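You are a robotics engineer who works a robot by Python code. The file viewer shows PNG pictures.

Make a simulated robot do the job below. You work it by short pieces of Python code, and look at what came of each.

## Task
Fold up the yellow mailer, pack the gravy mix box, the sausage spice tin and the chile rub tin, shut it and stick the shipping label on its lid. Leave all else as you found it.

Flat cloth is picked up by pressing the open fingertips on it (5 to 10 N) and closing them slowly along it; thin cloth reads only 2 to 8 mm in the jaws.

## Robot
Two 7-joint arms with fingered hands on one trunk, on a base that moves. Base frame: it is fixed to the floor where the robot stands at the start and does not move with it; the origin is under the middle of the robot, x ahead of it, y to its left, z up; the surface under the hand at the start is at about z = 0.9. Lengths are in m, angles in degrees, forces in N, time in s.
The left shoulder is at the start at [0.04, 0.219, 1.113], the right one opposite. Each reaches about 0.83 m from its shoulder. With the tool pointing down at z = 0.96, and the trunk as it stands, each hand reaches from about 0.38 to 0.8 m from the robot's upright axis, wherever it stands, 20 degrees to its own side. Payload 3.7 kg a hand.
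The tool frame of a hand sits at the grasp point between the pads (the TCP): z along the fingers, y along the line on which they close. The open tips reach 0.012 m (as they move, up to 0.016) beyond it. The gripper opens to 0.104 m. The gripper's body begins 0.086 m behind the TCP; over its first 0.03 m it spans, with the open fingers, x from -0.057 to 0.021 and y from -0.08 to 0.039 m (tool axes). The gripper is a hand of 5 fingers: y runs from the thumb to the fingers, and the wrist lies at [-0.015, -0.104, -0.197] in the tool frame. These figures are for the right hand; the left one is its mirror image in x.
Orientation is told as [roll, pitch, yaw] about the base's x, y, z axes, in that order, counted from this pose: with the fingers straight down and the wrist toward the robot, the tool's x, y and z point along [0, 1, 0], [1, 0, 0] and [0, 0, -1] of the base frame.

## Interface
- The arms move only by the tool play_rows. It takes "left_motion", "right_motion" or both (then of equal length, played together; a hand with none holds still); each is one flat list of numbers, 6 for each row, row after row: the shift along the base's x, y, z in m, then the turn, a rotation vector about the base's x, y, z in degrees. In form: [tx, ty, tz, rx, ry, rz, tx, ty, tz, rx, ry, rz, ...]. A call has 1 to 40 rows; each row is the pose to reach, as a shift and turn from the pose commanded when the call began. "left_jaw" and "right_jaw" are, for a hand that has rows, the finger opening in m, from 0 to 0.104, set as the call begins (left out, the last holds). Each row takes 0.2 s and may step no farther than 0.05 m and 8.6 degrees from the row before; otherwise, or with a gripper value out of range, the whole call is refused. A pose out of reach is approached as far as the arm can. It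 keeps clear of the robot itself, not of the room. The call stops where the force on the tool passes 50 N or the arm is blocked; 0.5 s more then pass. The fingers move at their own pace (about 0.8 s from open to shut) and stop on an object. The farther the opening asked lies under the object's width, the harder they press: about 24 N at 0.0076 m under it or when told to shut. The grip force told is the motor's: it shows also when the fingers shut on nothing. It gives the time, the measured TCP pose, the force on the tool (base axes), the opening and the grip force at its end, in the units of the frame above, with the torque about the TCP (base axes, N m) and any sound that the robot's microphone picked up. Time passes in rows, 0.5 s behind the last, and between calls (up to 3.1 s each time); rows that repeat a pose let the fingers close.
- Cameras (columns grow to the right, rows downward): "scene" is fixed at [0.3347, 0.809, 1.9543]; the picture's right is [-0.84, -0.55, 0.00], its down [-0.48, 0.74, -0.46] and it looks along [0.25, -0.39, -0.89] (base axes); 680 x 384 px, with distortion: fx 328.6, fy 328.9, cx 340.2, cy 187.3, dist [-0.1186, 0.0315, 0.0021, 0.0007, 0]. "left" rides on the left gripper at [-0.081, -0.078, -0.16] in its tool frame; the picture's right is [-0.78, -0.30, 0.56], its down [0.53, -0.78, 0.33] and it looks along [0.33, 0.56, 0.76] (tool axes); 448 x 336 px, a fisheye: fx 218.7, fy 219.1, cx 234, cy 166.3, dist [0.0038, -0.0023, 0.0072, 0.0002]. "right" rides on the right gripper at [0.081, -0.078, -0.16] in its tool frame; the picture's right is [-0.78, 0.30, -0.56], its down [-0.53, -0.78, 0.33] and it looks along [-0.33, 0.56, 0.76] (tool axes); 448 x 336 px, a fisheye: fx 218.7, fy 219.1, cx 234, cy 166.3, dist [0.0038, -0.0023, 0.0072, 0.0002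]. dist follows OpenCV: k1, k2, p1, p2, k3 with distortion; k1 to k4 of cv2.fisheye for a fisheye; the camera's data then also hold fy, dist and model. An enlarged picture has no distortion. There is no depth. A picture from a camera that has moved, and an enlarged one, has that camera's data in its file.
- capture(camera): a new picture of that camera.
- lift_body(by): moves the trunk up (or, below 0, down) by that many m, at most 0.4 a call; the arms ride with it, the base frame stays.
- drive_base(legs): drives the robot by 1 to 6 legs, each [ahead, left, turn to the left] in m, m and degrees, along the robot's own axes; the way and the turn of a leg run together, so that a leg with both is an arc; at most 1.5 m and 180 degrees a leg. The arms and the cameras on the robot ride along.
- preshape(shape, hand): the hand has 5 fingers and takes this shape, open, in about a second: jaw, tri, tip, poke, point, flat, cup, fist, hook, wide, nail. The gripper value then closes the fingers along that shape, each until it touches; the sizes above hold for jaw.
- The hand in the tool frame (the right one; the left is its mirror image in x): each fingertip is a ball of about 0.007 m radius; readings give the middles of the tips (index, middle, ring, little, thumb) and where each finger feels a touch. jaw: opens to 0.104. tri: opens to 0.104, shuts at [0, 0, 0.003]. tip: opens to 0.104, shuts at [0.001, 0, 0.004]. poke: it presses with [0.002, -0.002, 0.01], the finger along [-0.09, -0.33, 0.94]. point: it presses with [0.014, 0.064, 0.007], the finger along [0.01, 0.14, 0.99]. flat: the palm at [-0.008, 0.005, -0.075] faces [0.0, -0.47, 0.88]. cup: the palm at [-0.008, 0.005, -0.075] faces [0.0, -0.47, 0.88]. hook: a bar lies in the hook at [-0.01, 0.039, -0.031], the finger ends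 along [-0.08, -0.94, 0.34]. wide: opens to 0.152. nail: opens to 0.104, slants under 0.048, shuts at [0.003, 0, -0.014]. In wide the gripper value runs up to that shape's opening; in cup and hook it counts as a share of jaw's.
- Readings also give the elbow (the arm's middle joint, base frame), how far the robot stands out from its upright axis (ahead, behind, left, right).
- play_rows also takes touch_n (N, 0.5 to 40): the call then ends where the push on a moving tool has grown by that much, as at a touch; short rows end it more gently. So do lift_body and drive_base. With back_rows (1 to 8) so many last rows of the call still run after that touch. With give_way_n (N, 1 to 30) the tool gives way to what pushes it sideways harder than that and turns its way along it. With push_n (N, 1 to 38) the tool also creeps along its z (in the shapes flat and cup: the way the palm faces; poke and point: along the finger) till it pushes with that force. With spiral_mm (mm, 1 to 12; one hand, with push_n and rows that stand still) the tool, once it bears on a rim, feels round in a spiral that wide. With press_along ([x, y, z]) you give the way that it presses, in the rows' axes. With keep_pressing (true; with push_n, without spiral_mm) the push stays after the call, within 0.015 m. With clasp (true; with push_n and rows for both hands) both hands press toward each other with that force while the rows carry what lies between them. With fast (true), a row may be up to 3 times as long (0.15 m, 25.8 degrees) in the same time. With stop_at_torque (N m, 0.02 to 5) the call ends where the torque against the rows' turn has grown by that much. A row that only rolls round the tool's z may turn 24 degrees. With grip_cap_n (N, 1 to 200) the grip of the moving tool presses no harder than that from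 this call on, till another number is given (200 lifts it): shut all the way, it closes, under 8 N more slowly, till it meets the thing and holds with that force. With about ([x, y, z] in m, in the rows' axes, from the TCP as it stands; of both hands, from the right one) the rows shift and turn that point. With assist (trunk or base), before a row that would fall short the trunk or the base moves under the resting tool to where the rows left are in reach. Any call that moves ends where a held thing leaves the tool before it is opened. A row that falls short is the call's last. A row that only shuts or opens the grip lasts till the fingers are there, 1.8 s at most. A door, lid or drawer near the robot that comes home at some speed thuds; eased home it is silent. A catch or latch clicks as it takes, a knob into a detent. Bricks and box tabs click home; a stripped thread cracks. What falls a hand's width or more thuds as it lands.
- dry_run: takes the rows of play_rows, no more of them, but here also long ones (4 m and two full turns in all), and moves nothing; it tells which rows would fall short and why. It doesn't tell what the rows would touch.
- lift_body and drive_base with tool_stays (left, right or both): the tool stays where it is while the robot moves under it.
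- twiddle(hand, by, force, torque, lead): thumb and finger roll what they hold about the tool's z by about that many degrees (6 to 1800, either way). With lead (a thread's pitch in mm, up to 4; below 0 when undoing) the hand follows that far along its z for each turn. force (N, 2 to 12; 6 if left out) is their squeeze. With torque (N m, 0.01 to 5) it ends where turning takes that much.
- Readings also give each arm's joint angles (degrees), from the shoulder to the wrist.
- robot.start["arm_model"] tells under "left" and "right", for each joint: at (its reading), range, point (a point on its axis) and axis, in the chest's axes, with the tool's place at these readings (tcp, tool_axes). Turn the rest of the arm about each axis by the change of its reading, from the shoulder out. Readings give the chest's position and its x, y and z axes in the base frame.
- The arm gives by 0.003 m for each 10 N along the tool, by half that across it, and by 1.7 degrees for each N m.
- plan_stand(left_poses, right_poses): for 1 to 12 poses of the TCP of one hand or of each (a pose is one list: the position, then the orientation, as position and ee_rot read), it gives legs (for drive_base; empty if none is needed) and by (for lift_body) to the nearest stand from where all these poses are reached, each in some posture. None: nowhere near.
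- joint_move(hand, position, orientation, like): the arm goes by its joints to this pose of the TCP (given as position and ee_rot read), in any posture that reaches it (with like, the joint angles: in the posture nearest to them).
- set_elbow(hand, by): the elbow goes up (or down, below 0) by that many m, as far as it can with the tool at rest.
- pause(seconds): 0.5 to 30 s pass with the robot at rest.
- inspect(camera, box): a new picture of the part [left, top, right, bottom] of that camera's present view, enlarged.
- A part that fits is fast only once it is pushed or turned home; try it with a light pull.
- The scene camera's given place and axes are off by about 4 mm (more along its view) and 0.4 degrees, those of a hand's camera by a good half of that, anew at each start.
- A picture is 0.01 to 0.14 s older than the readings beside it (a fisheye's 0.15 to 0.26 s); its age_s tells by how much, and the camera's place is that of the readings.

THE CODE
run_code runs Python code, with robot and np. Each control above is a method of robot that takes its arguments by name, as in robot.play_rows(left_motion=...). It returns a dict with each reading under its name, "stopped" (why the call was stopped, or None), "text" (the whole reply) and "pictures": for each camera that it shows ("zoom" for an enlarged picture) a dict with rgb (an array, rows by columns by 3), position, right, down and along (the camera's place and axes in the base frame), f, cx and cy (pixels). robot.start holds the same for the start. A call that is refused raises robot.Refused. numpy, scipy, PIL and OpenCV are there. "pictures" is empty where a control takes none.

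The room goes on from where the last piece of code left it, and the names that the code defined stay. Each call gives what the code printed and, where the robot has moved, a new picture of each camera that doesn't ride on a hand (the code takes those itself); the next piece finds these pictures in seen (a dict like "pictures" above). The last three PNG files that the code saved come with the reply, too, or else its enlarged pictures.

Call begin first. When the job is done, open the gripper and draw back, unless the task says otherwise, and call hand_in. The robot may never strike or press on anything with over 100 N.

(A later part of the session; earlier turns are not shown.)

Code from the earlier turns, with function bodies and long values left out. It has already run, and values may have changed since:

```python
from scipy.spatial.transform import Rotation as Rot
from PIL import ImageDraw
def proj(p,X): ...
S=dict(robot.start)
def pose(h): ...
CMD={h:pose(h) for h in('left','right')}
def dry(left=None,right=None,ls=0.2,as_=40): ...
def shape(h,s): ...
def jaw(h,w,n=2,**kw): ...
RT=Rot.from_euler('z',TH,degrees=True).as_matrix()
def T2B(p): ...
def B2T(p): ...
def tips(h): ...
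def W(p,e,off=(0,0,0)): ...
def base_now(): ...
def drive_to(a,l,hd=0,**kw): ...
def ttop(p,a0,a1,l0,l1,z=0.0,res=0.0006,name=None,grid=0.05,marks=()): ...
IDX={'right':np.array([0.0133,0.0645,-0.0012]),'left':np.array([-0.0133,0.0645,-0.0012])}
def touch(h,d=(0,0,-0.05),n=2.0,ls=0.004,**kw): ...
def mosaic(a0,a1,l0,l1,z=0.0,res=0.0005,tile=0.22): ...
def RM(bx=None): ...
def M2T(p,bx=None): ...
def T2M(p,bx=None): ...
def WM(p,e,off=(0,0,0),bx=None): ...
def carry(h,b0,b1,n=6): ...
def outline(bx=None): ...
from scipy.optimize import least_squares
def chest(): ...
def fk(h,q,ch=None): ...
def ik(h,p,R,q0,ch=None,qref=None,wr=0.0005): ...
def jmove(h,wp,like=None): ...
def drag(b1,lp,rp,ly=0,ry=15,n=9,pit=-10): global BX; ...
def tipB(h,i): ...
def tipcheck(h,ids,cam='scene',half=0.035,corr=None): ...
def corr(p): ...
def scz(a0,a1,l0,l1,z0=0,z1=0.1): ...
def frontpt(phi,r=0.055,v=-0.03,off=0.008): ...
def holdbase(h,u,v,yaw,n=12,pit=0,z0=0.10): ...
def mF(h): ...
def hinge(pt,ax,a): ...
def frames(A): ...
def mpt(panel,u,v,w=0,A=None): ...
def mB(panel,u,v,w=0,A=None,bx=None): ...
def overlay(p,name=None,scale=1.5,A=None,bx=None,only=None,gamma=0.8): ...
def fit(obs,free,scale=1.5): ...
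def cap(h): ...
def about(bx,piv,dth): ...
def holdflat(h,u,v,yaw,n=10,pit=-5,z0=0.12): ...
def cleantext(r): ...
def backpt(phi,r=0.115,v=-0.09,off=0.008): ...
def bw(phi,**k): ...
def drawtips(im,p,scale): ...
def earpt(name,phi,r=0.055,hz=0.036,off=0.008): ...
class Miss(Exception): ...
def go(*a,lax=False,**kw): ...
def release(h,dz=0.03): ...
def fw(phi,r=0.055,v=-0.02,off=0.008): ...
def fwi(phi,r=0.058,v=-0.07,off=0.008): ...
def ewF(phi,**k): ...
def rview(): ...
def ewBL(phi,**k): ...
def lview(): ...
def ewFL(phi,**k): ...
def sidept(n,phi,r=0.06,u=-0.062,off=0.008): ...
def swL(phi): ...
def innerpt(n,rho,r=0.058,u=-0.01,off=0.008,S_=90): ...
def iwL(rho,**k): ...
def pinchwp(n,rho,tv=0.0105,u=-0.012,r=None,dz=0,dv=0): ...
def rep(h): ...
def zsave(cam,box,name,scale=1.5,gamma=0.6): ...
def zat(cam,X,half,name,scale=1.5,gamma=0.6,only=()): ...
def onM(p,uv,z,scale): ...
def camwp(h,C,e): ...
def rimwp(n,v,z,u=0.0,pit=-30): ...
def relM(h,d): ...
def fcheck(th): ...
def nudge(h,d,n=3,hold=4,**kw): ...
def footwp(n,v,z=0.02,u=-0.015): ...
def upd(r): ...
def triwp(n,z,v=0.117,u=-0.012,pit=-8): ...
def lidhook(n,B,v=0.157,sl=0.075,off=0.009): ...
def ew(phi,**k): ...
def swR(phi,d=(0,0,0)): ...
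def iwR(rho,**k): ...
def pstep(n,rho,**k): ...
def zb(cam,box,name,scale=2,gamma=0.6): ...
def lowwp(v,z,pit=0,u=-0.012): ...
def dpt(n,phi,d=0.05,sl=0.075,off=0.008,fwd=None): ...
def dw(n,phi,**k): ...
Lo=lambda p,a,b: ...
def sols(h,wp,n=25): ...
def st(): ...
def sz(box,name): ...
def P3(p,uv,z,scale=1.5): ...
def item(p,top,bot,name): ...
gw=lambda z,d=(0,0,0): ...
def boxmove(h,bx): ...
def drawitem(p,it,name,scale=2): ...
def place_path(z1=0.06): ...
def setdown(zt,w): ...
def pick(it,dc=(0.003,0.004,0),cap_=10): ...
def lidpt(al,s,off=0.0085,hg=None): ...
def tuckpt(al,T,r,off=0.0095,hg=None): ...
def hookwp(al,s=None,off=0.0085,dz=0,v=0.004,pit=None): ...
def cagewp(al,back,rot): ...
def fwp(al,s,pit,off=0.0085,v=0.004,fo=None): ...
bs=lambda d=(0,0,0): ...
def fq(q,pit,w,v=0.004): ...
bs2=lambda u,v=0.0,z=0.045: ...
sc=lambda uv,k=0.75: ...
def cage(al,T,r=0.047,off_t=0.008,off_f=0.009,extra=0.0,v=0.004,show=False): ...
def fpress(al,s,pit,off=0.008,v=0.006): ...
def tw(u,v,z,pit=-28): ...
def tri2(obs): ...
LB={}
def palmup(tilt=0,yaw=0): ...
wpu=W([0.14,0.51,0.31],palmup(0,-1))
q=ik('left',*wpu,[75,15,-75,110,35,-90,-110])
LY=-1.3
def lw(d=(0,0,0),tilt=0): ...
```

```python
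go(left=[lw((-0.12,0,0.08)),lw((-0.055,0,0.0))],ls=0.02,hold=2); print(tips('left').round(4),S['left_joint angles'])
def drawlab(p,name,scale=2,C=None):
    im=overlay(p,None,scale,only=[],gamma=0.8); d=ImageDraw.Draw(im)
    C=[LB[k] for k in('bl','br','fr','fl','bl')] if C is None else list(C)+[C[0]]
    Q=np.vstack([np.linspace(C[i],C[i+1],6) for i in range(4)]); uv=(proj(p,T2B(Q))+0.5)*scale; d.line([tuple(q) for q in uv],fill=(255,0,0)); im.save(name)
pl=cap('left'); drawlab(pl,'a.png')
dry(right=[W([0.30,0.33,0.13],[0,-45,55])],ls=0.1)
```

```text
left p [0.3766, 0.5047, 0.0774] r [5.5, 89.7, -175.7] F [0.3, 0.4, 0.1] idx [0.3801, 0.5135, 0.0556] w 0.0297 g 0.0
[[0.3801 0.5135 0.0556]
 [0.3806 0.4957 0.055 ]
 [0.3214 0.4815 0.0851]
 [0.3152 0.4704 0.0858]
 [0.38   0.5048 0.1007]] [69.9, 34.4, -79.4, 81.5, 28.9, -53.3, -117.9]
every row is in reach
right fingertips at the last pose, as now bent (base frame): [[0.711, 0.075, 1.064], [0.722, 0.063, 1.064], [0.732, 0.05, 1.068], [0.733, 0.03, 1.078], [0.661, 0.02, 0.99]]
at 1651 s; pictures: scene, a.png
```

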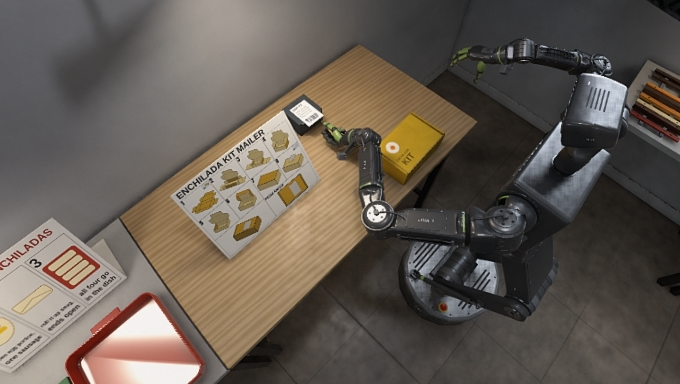

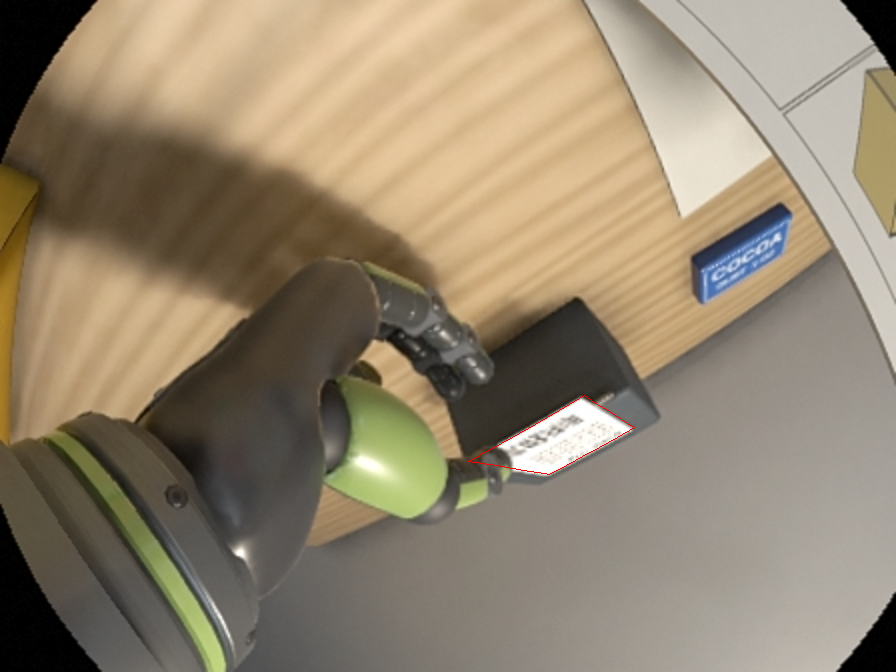

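```python
go(left=[lw((-0.002,-0.001,0))],ls=0.006,hold=2,touch_n=2); print(tips('left').round(4),S.get('left_touch'))
z1=zb('left',(200,150,320,260),'a.png',2,gamma=0.8)
if not S.get('left_touch'):
    jaw('left',0.012,n=3,quiet=True,grip_cap_n=7,lax=True); print(S.get('left_touch'))
    jaw('left',0.0,n=8,lax=True); print(mF('left'),S.get('left_touch'),tips('left').round(4))
    z2=zb('left',(200,150,320,260),'b.png',2,gamma=0.8)
    pp3=sz([280,92,345,146],'c.png')
```

```text
left p [0.4294, 0.5038, 0.0767] r [3.8, 89.9, -177.4] F [0.0, 0.3, -0.4] idx [0.433, 0.5126, 0.0549] w 0.0297 g 0.1
[[0.433  0.5126 0.0549]
 [0.4335 0.4948 0.0543]
 [0.3742 0.4807 0.0842]
 [0.368  0.4695 0.0849]
 [0.4327 0.5039 0.1   ]] None
None
    left_touch: [[-0.008, -0.0008, 0.0039], [0.009, 0.0005, 0.0031], -, -, [0.0, -0.0011, 0.0027]]
left p [0.4293, 0.504, 0.0764] r [4.7, 89.9, -176.6] F [-0.0, 0.5, -0.3] idx [0.4334, 0.5122, 0.0737] w 0.0 g 7.2
[0.04, 0.01, 0.02] [[-0.008, -0.0008, 0.0039], [0.009, 0.0005, 0.0031], None, None, [0.0, -0.0011, 0.0027]] [[0.4334 0.5122 0.0737]
 [0.4321 0.4955 0.0702]
 [0.364  0.4797 0.0813]
 [0.3585 0.4687 0.0822]
 [0.4305 0.5046 0.0822]]
at 1657 s; pictures: scene, a.png, b.png, c.png
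```

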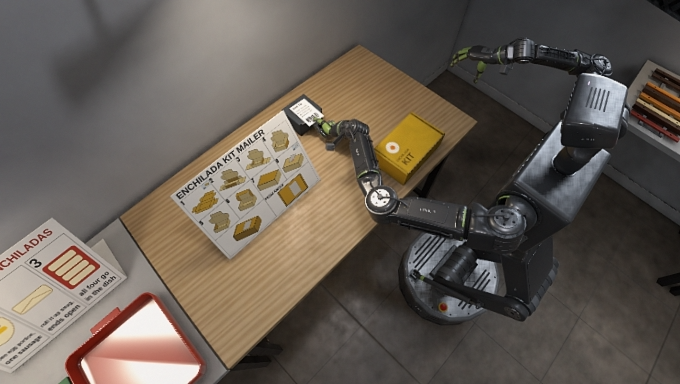

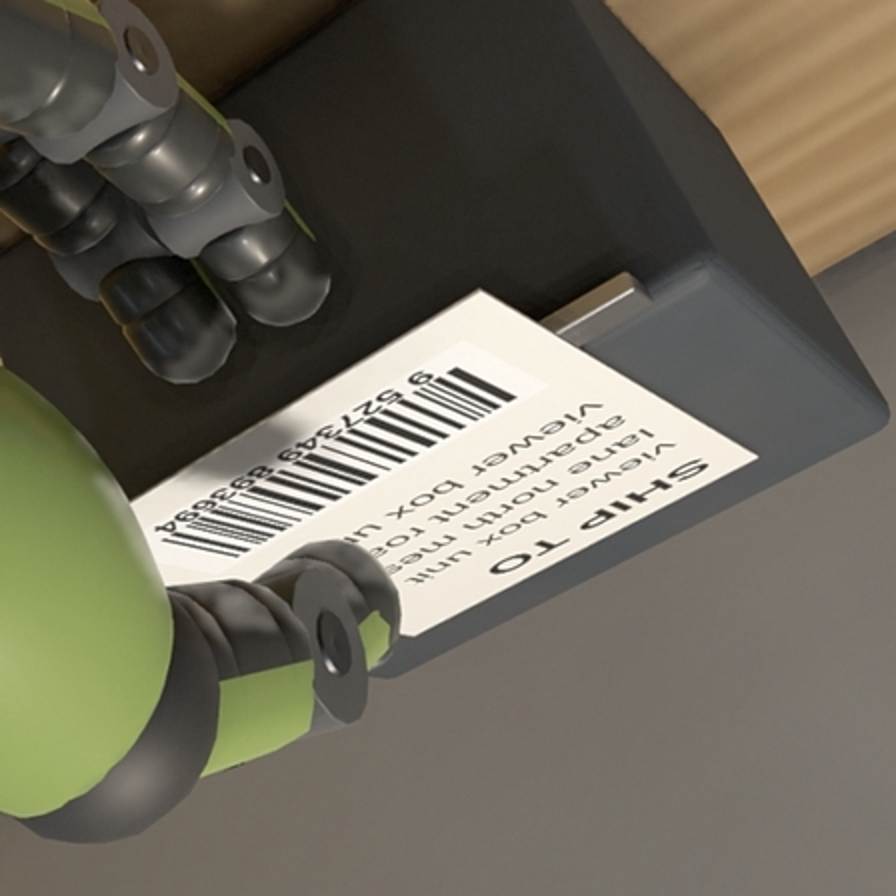

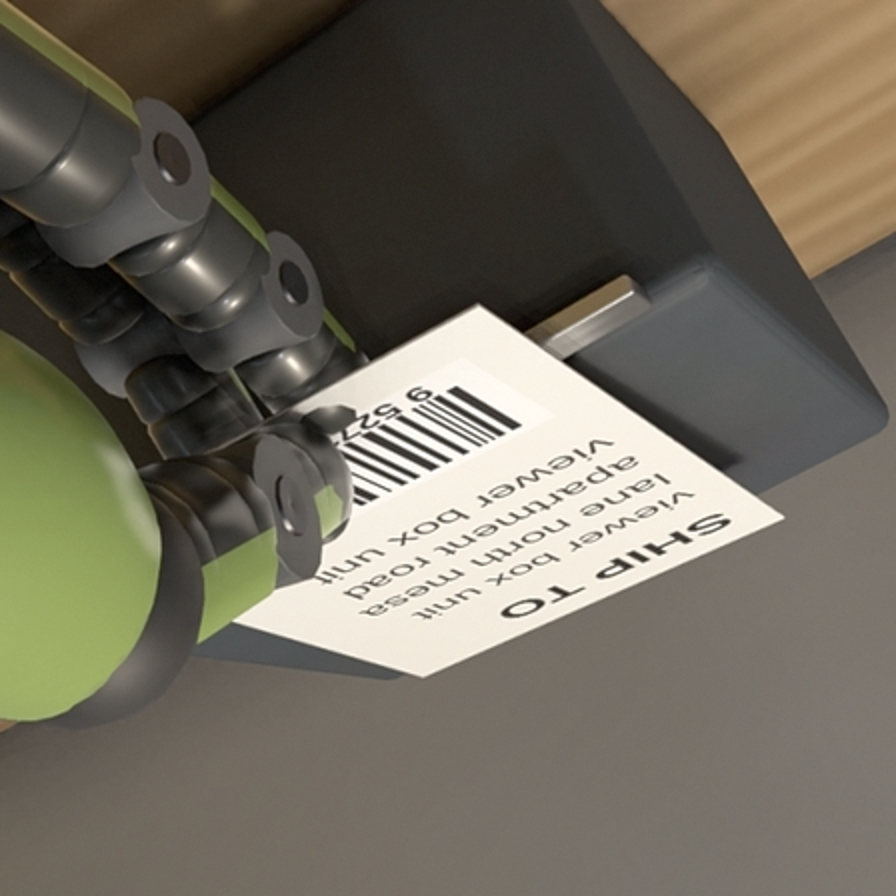

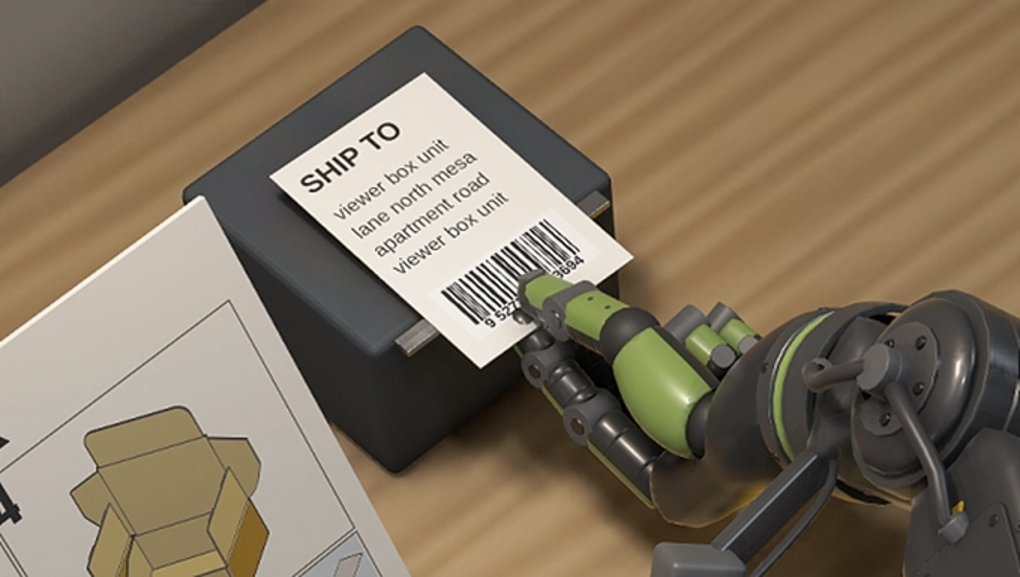

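```python
go(left=[lw((-0.004,-0.001,0.02))],ls=0.004,hold=2,lax=True); print(mF('left'))
go(left=[lw((-0.10,-0.001,0.06)),lw((-0.16,-0.02,0.08))],ls=0.015,hold=2,lax=True)
z2=zb('left',(200,150,330,270),'b.png',2,gamma=0.8)
pp3=zat('scene',T2B([0.32,0.48,0.16]),32,'c.png',1.5,gamma=0.9)
```

```text
left_touch: [[-0.0068, -0.0012, 0.0044], [0.0091, -0.0002, 0.0031], -, -, [-0.0005, -0.001, 0.0033]]
left p [0.4259, 0.5023, 0.0966] r [3.9, 89.8, -177.3] F [-0.4, 0.3, -0.8] idx [0.4301, 0.5105, 0.0939] w 0.0 g 7.2
[-0.45, 0.09, -0.24]
    left_touch: [[-0.0085, -0.0007, 0.0042], [0.0084, -0.001, 0.0041], -, -, [0.0, -0.0012, 0.0034]]
left p [0.2712, 0.4846, 0.1567] r [8.5, 89.8, -172.6] F [0.0, 0.4, -0.1] idx [0.2753, 0.4928, 0.154] w 0.0 g 6.9
at 1662 s; pictures: scene, b.png, c.png
```

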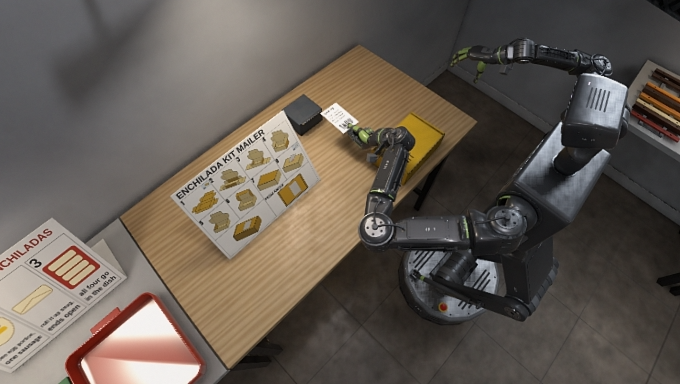

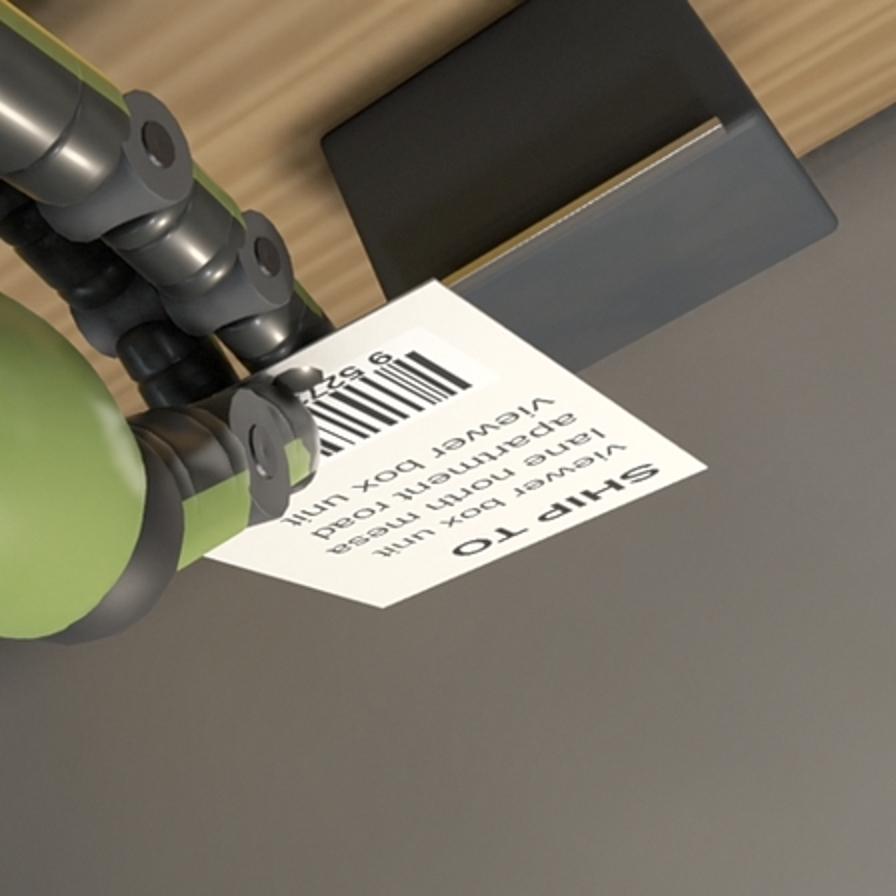

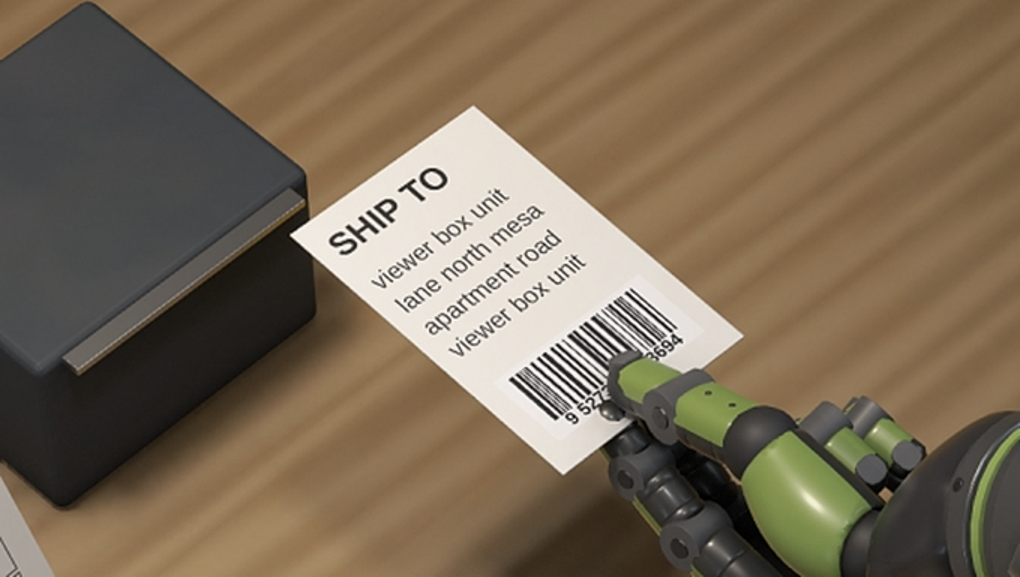

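```python
LL,LW=0.1135,0.0757
LCN={'bl':(LL/2,LW/2,0),'br':(LL/2,-LW/2,0),'fr':(-LL/2,-LW/2,0),'fl':(-LL/2,LW/2,0)}
def fitlab(obs,c0,r0=(0,0,0)):
    def f(x):
        R=Rot.from_euler('xyz',x[3:],degrees=True).as_matrix(); o=[]
        for p,k,uv,s in obs:
            X=T2B(x[:3]+R@np.array(LCN[k])); X=np.array(X).reshape(3)
            o+=list((proj(p,X)[0]-(np.array(uv)/s-0.5))*np.linalg.norm(X-p['position'])/p['f']*1000)
        return o
    s=least_squares(f,np.r_[c0,r0],x_scale=[.001]*3+[1]*3); print('centre',s.x[:3].round(4),'rpy',s.x[3:].round(1),'res',np.round(s.fun,1))
    return s.x[:3],Rot.from_euler('xyz',s.x[3:],degrees=True).as_matrix()
obs=[(z2,'fl',(437,279),2),(z2,'bl',(708,466),2),(z2,'br',(383,608),2),(pp3,'bl',(290,236),1.5),(pp3,'br',(473,106),1.5),(pp3,'fr',(744,336),1.5),(pp3,'fl',(563,475),1.5)]
lc,lR=fitlab(obs,[0.32,0.48,0.165])
p,R=pose('left'); pt=B2T(p); Rt=RT.T@R
L_p=Rt.T@(lc-pt); L_R=Rt.T@lR; print(L_p.round(4),'pinch in label coords',(lR.T@(pt+Rt@[0,0,0.0035]-lc)).round(4))
lc2,lR2=fitlab(obs[:3],lc,Rot.from_matrix(lR).as_euler('xyz',degrees=True))
```

```text
centre [0.3212 0.4807 0.1644] rpy [ 3.  -4.4 -1. ] res [ 0.2 -0.3  0.6 -0.7  0.5 -0.6  0.3 -0.7  0.6 -0.5  0.4 -0.   0.1 -0.1]
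[ 0.0029 -0.0079  0.0501] pinch in label coords [-0.047   0.0027 -0.0043]
centre [0.3218 0.48   0.1644] rpy [ 3.  -4.5 -1.2] res [ 0.  0. -0. -0. -0.  0.]
at 1662 s; pictures: none, as the robot has not moved
```

```python
go(left=[lw((-0.17,-0.03,0.11))],ls=0.015,quiet=True,lax=True)
drive_to(-0.41,0.31,-0.3)
L_pc=L_p+np.array([0,0.002,0])
def labwp(theta,dz=0.0,du=0.0,dv=0.0):
    Rl=Rot.from_euler('y',theta,degrees=True).as_matrix()
    far=np.array([0.057+du,-0.020+dv,0.0792+dz]); c=far-Rl@[LL/2,0,0]
    Rt=Rl@L_R.T
    return WM(c,Rt,L_pc)
w=[labwp(10,0.09),labwp(21,0.04),labwp(21,0.0)]
dry(left=w+[WM(T2M(B2T(w[-1][0]))+[-0.07,0,0.0],RM().T@RT.T@w[-1][1])],ls=0.05)
print(T2M(B2T(w[-1][0])).round(4))
shape('right','point')
rp=lambda u,v,z,pit=-12,yaw=70: WM([u,v,z],[0,pit,yaw],IDX['right'])
dry(right=[rp(0.02,-0.22,0.16),rp(0.043,-0.02,0.12),rp(0.043,-0.02,0.08),rp(-0.045,0.008,0.08),rp(-0.045,-0.048,0.08)],ls=0.05)
```

```text
base [-0.407  0.309 -0.2  ] None
every row is in reach
left fingertips at the last pose, as now bent (base frame): [[0.392, 0.088, 1.007], [0.388, 0.071, 1.007], [0.328, 0.065, 1.047], [0.323, 0.053, 1.05], [0.394, 0.08, 1.017]]
[-0.0437 -0.0171  0.1157]
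every row is in reach
right fingertips at the last pose, as now bent (base frame): [[0.45, 0.04, 0.978], [0.432, -0.043, 1.016], [0.442, -0.054, 1.018], [0.453, -0.06, 1.021], [0.429, 0.01, 0.997]]
at 1666 s; pictures: scene
```

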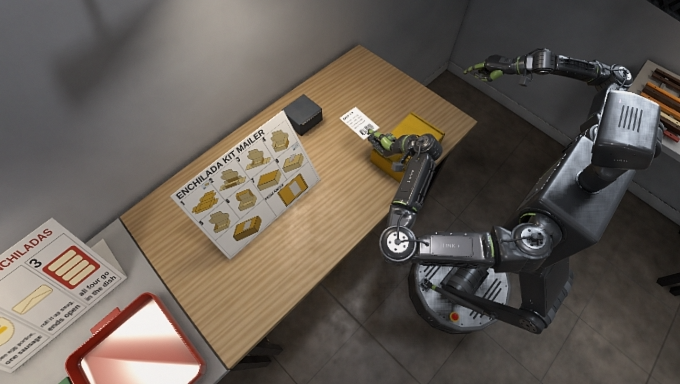

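```python
go(left=[labwp(10,0.09),labwp(21,0.04),labwp(21,0.012)],ls=0.015,as_=4,hold=2,lax=True)
go(right=[rp(0.04,-0.20,0.15,-25,70)],quiet=True,lax=True,hold=2)
def target(p,name,scale):
    im=overlay(p,None,scale,only=['L','SL','SR'],gamma=0.8); d=ImageDraw.Draw(im)
    C=[np.array([a*LL/2,-0.02+b*LW/2,0.0773+a*0.0016]) for a,b in((1,1),(1,-1),(-1,-1),(-1,1),(1,1))]
    Q=np.vstack([np.linspace(C[i],C[i+1],6) for i in range(4)]); uv=(proj(p,T2B(M2T(Q)))+0.5)*scale; d.line([tuple(q) for q in uv],fill=(255,0,0)); im.save(name)
pl=cap('left'); target(pl,'a.png',2)
pr=cap('right'); target(pr,'b.png',2)
ps=zat('scene',T2B(M2T([0.0,0.0,0.08])),50,'c.png',1.5,gamma=0.8); target(ps,'c.png',1.5)
```

```text
left_touch: [[-0.0082, -0.0009, 0.0052], [0.0093, 0.0009, 0.0029], -, -, [0.0008, -0.0012, 0.0029]]
left p [0.0705, 0.3109, 0.126] r [5.9, 64.2, -171.0] F [0.1, 0.4, -0.5] idx [0.0716, 0.319, 0.12] w 0.0 g 6.8
at 1674 s; pictures: scene, a.png, b.png, c.png
```

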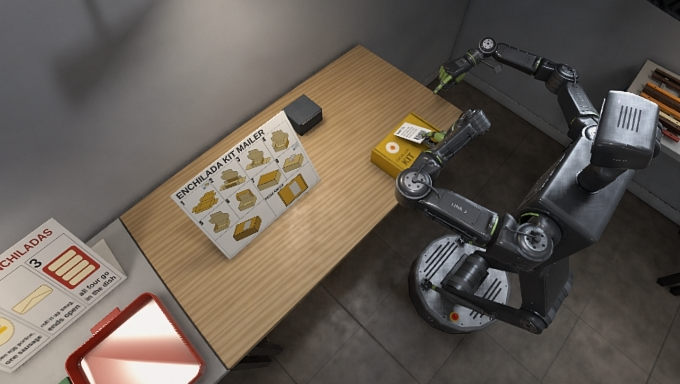

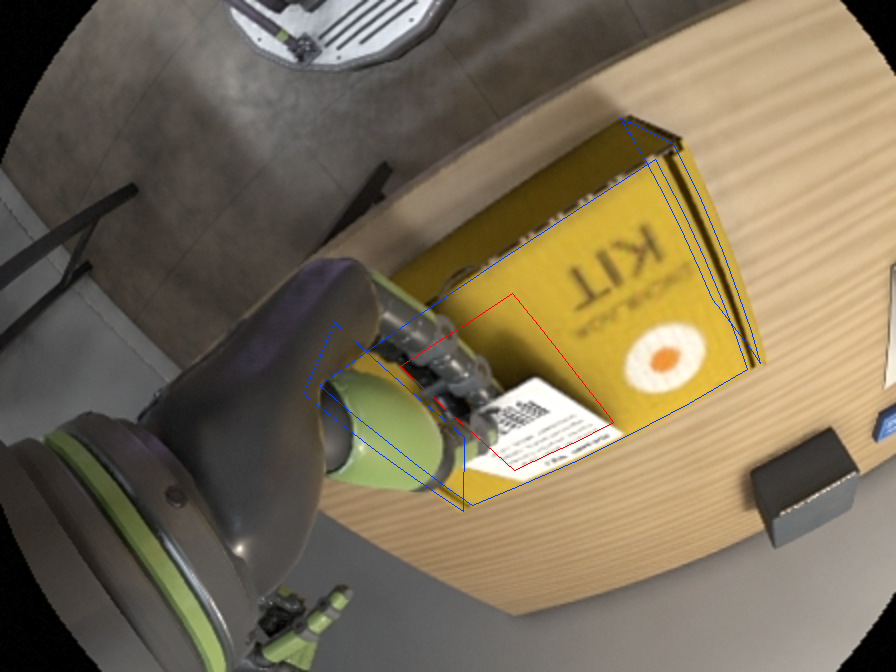

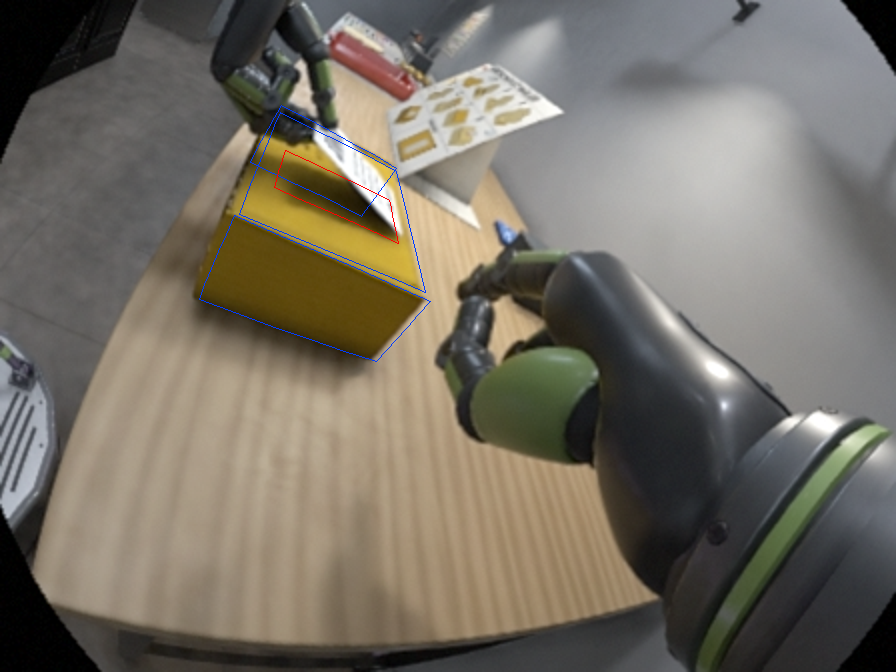

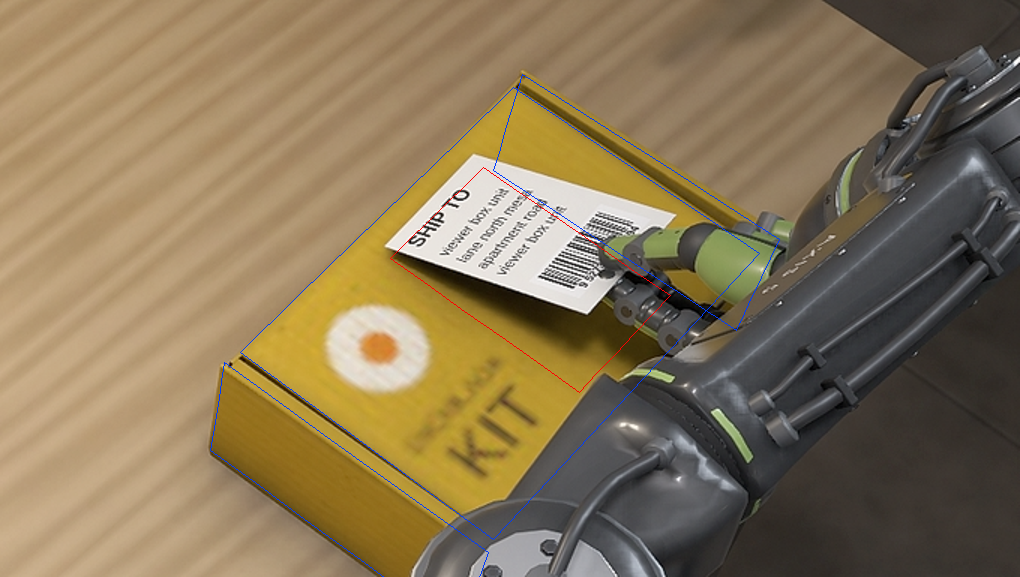

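```python
z1=zb('right',(105,40,215,150),'a.png',2,gamma=0.8)
z2=zb('left',(215,160,335,260),'b.png',2,gamma=0.8)
lc,lR=fitlab([(ps,'bl',(385,247),1.5),(ps,'br',(473,155),1.5),(ps,'fr',(677,214),1.5),(ps,'fl',(586,314),1.5),(pl,'fl',(539,378),2),(pl,'bl',(623,433),2),(pl,'br',(521,481),2)],M2T([0,-0.02,0.11]),(0,20,2))
print({k:T2M(lc+lR@np.array(v)).round(4).tolist() for k,v in LCN.items()})
```

```text
centre [0.1207 0.3111 0.1078] rpy [ 0.5 21.3  3.9] res [ 0.   0.3  1.1  0.  -0.6  0.4 -0.4  0.1 -0.7  0.6 -0.4  0.1  1.1  0.1]
{'bl': [0.0599, 0.0205, 0.0875], 'br': [0.0616, -0.0552, 0.0868], 'fr': [-0.0441, -0.058, 0.1281], 'fl': [-0.0458, 0.0177, 0.1288]}
at 1674 s; pictures: a.png, b.png
```

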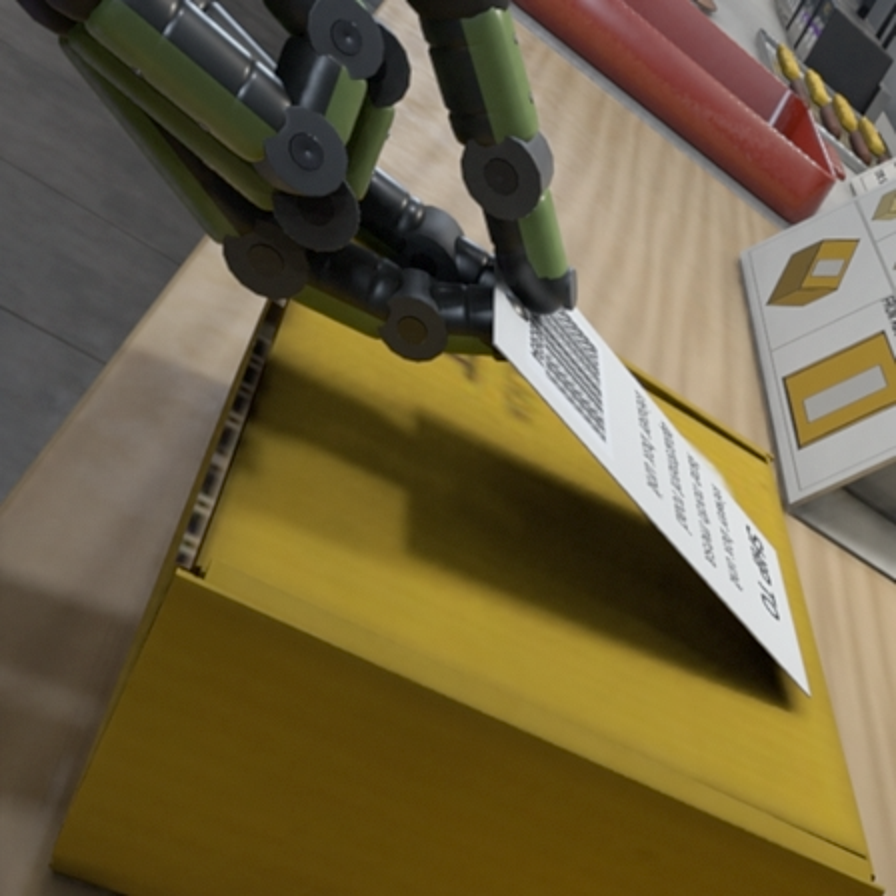

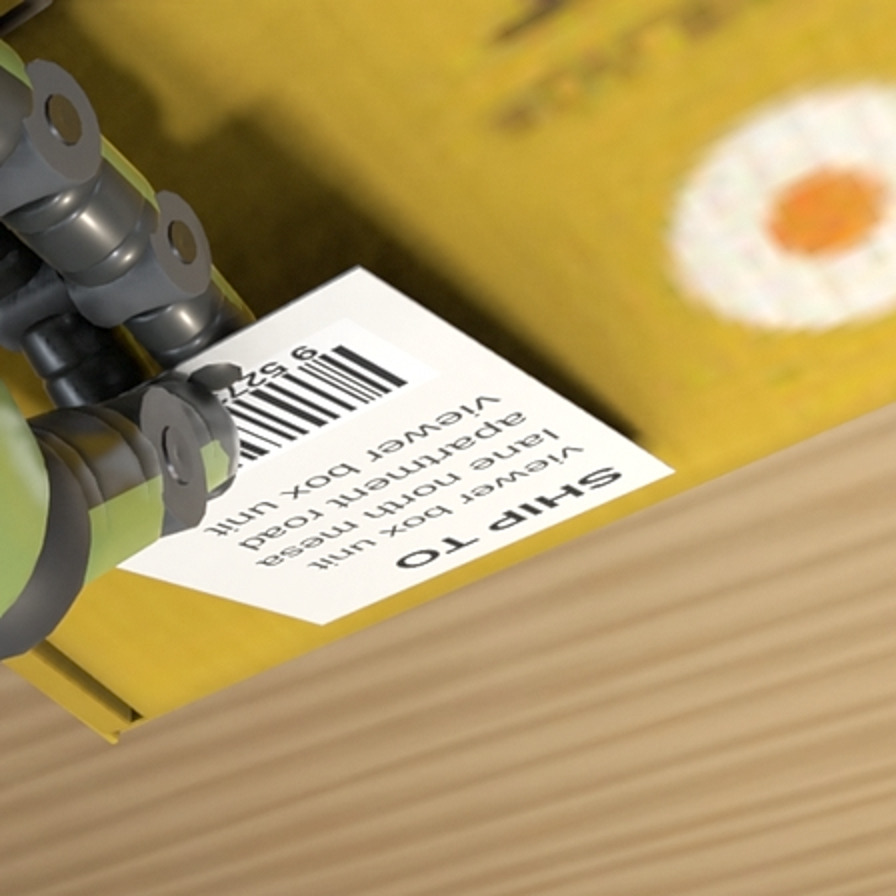

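```python
p,R=CMD['left']; pm=T2M(B2T(p)); Rm=RM().T@RT.T@R
Rz=Rot.from_euler('z',-1.3,degrees=True).as_matrix(); cM=np.array([0.008,-0.019,0.108])
pm2=cM+Rz@(pm-cM)+[-0.003,-0.0012,0]; Rm2=Rz@Rm
go(left=[WM(pm2,Rm2),WM(pm2+[0,0,-0.008],Rm2),WM(pm2+[-0.0015,0,-0.013],Rm2)],ls=0.002,hold=3,lax=True); st()
z1=zb('right',(105,40,215,150),'a.png',2,gamma=0.8)
pl=cap('left'); target(pl,'b.png',2)
ps=zat('scene',T2B(M2T([0.0,0.0,0.08])),50,'c.png',1.5,gamma=0.8); target(ps,'c.png',1.5)
```

```text
left_touch: [[-0.0099, 0.0, 0.0043], [0.0077, -0.0006, 0.0032], -, -, [-0.001, -0.0015, 0.0028]]
left p [0.0672, 0.3107, 0.1129] r [6.4, 64.4, -172.1] F [-0.5, 0.2, -0.2] idx [0.0682, 0.3198, 0.1064] w 0.0 g 7.1
L [-0.04, -0.13, -0.1] R [-0.28, -0.15, -0.02] [-0.0442 -0.0079  0.1064] [ 0.0401 -0.2003  0.1473]
at 1677 s; pictures: scene, a.png, b.png, c.png
```

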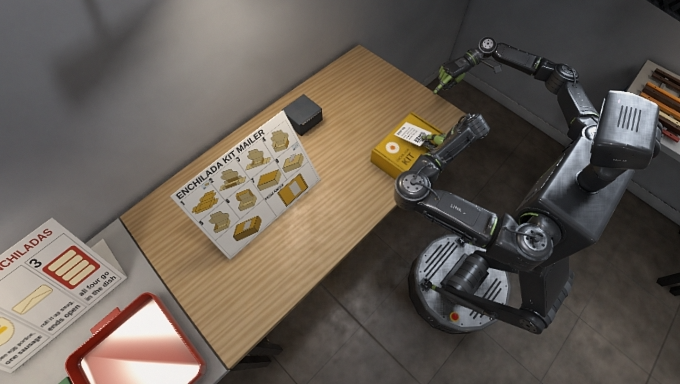

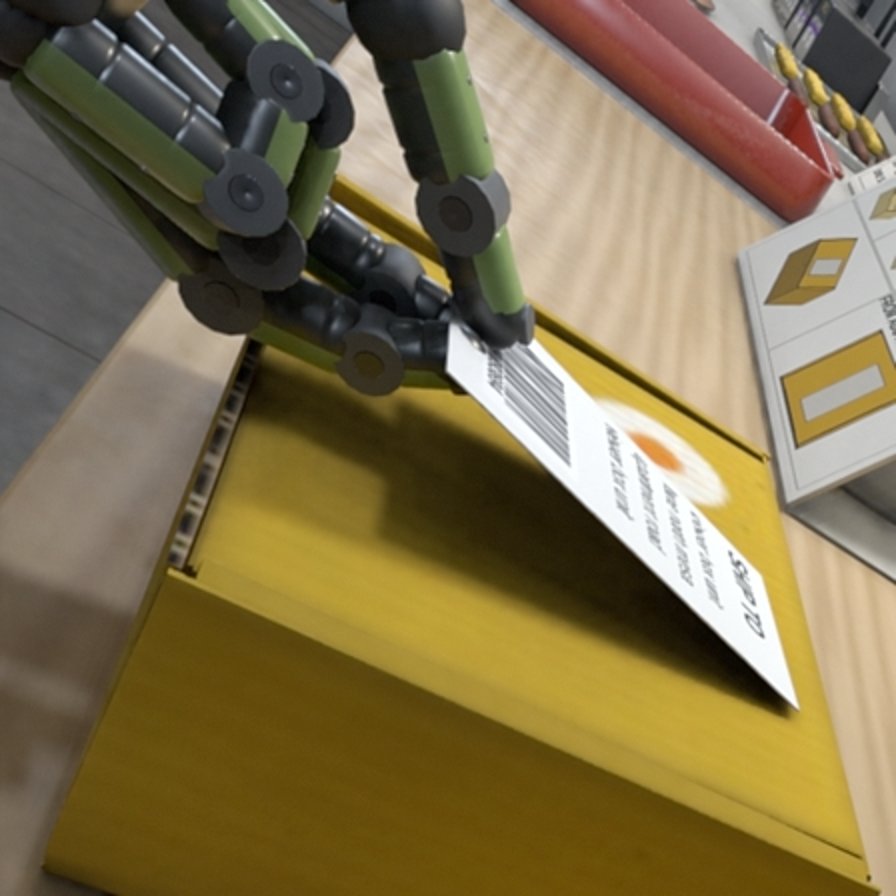

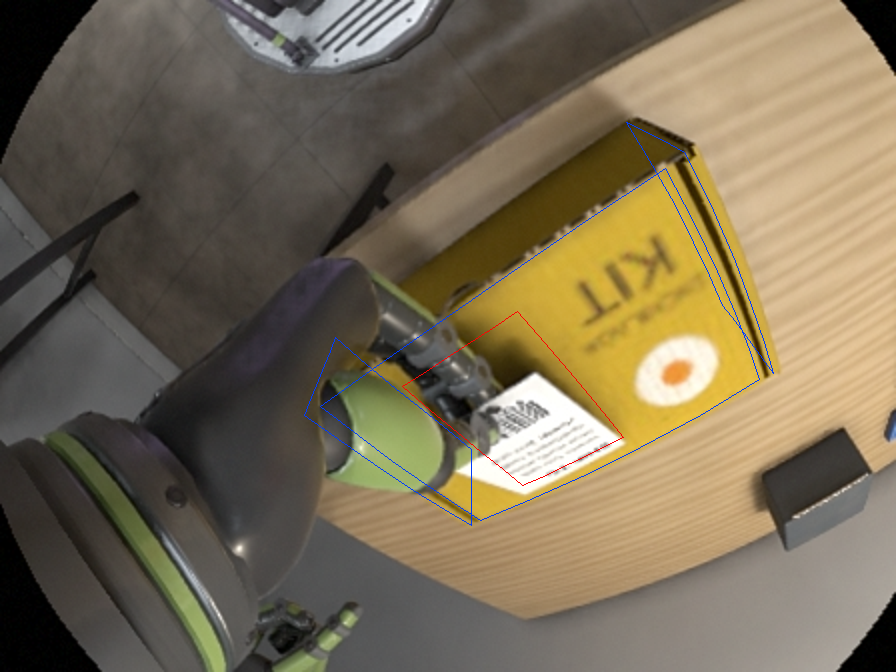

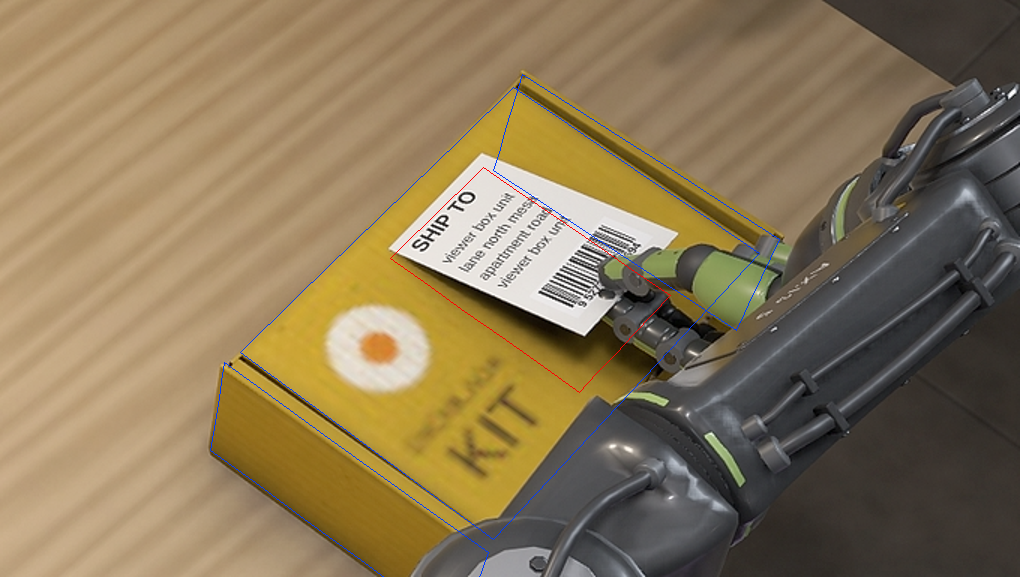

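```python
jaw('left',0.012,n=4,lax=True); st()
za=zb('right',(105,40,215,150),'a.png',2,gamma=0.8)
go(left=[relM('left',(-0.005,0,0))],ls=0.003,hold=2,lax=True,quiet=True)
z1=zb('right',(105,40,215,150),'b.png',2,gamma=0.8)
ps=zat('scene',T2B(M2T([0.0,0.0,0.08])),50,'c.png',1.5,gamma=0.8); target(ps,'c.png',1.5)
```

```text
left p [0.0673, 0.3108, 0.1128] r [6.4, 64.4, -172.1] F [0.4, 0.3, 0.9] idx [0.0652, 0.3176, 0.0995] w 0.013 g 0.0
L [0.13, 0.14, 0.17] R [0.1, 0.03, 0.06] [-0.0473 -0.01    0.0995] [ 0.0401 -0.2003  0.1473]
at 1679 s; pictures: scene, a.png, b.png, c.png
```

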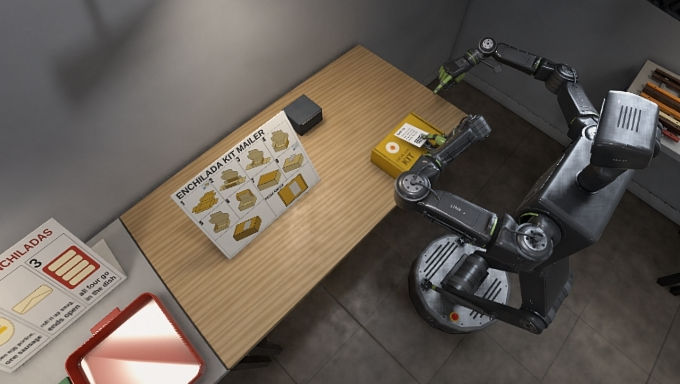

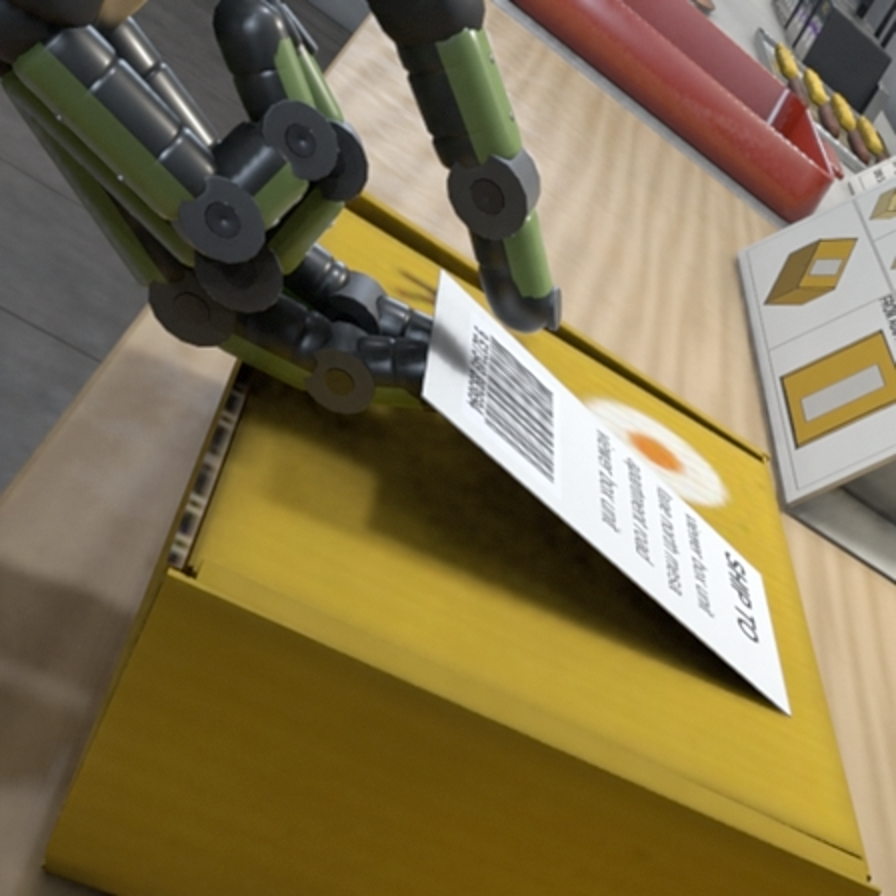

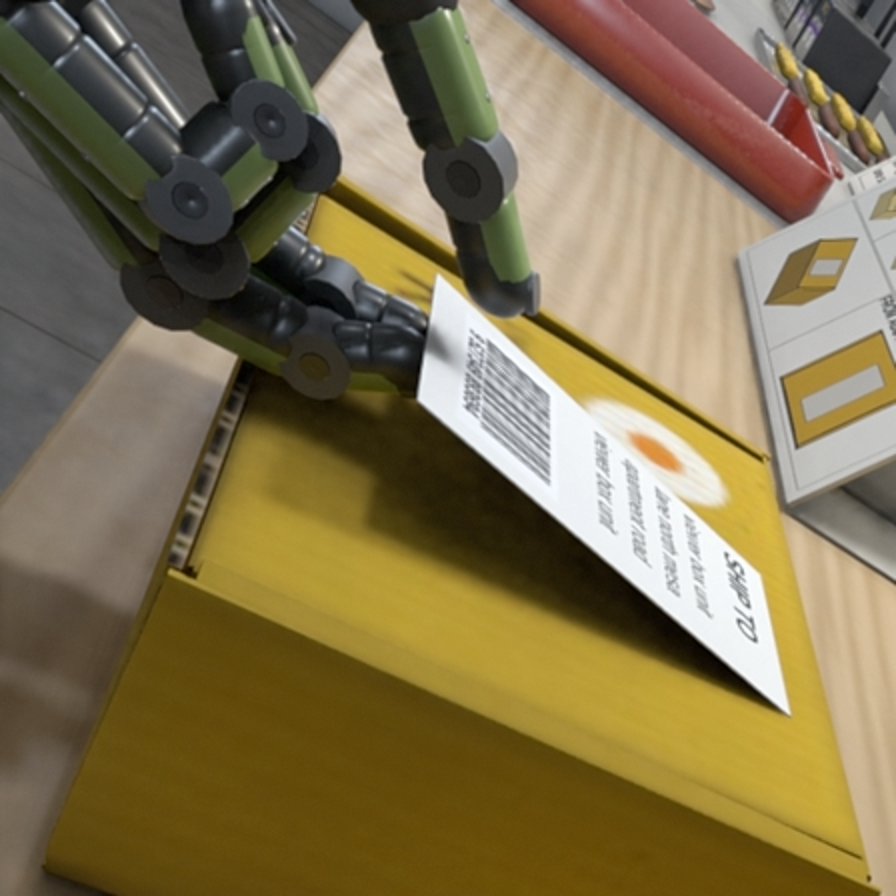

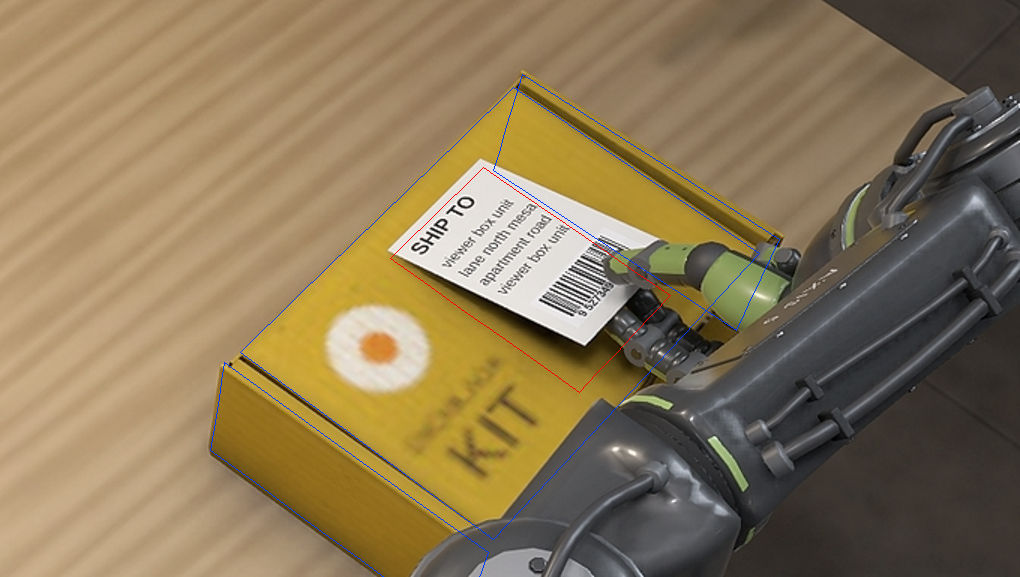

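```python
go(left=[relM('left',(-0.008,0,-0.002)),relM('left',(-0.022,0,-0.004))],ls=0.002,hold=2,lax=True); st()
go(left=[relM('left',(-0.02,0,0.02)),relM('left',(-0.02,0.05,0.07)),relM('left',(0.03,0.22,0.10))],ls=0.015,lax=True,quiet=True)
z1=zb('right',(105,40,215,150),'b.png',2,gamma=0.8)
ps=zat('scene',T2B(M2T([0.0,0.0,0.08])),50,'c.png',1.5,gamma=0.8); target(ps,'c.png',1.5)
```

```text
left p [0.0389, 0.3091, 0.1084] r [6.4, 64.4, -172.1] F [-0.7, 0.1, -0.1] idx [0.0368, 0.3159, 0.0951] w 0.013 g 0.0
L [-0.54, 0.52, 0.02] R [0.18, -0.0, -0.1] [-0.0758 -0.0105  0.0951] [ 0.0401 -0.2003  0.1473]
at 1687 s; pictures: scene, b.png, c.png
```

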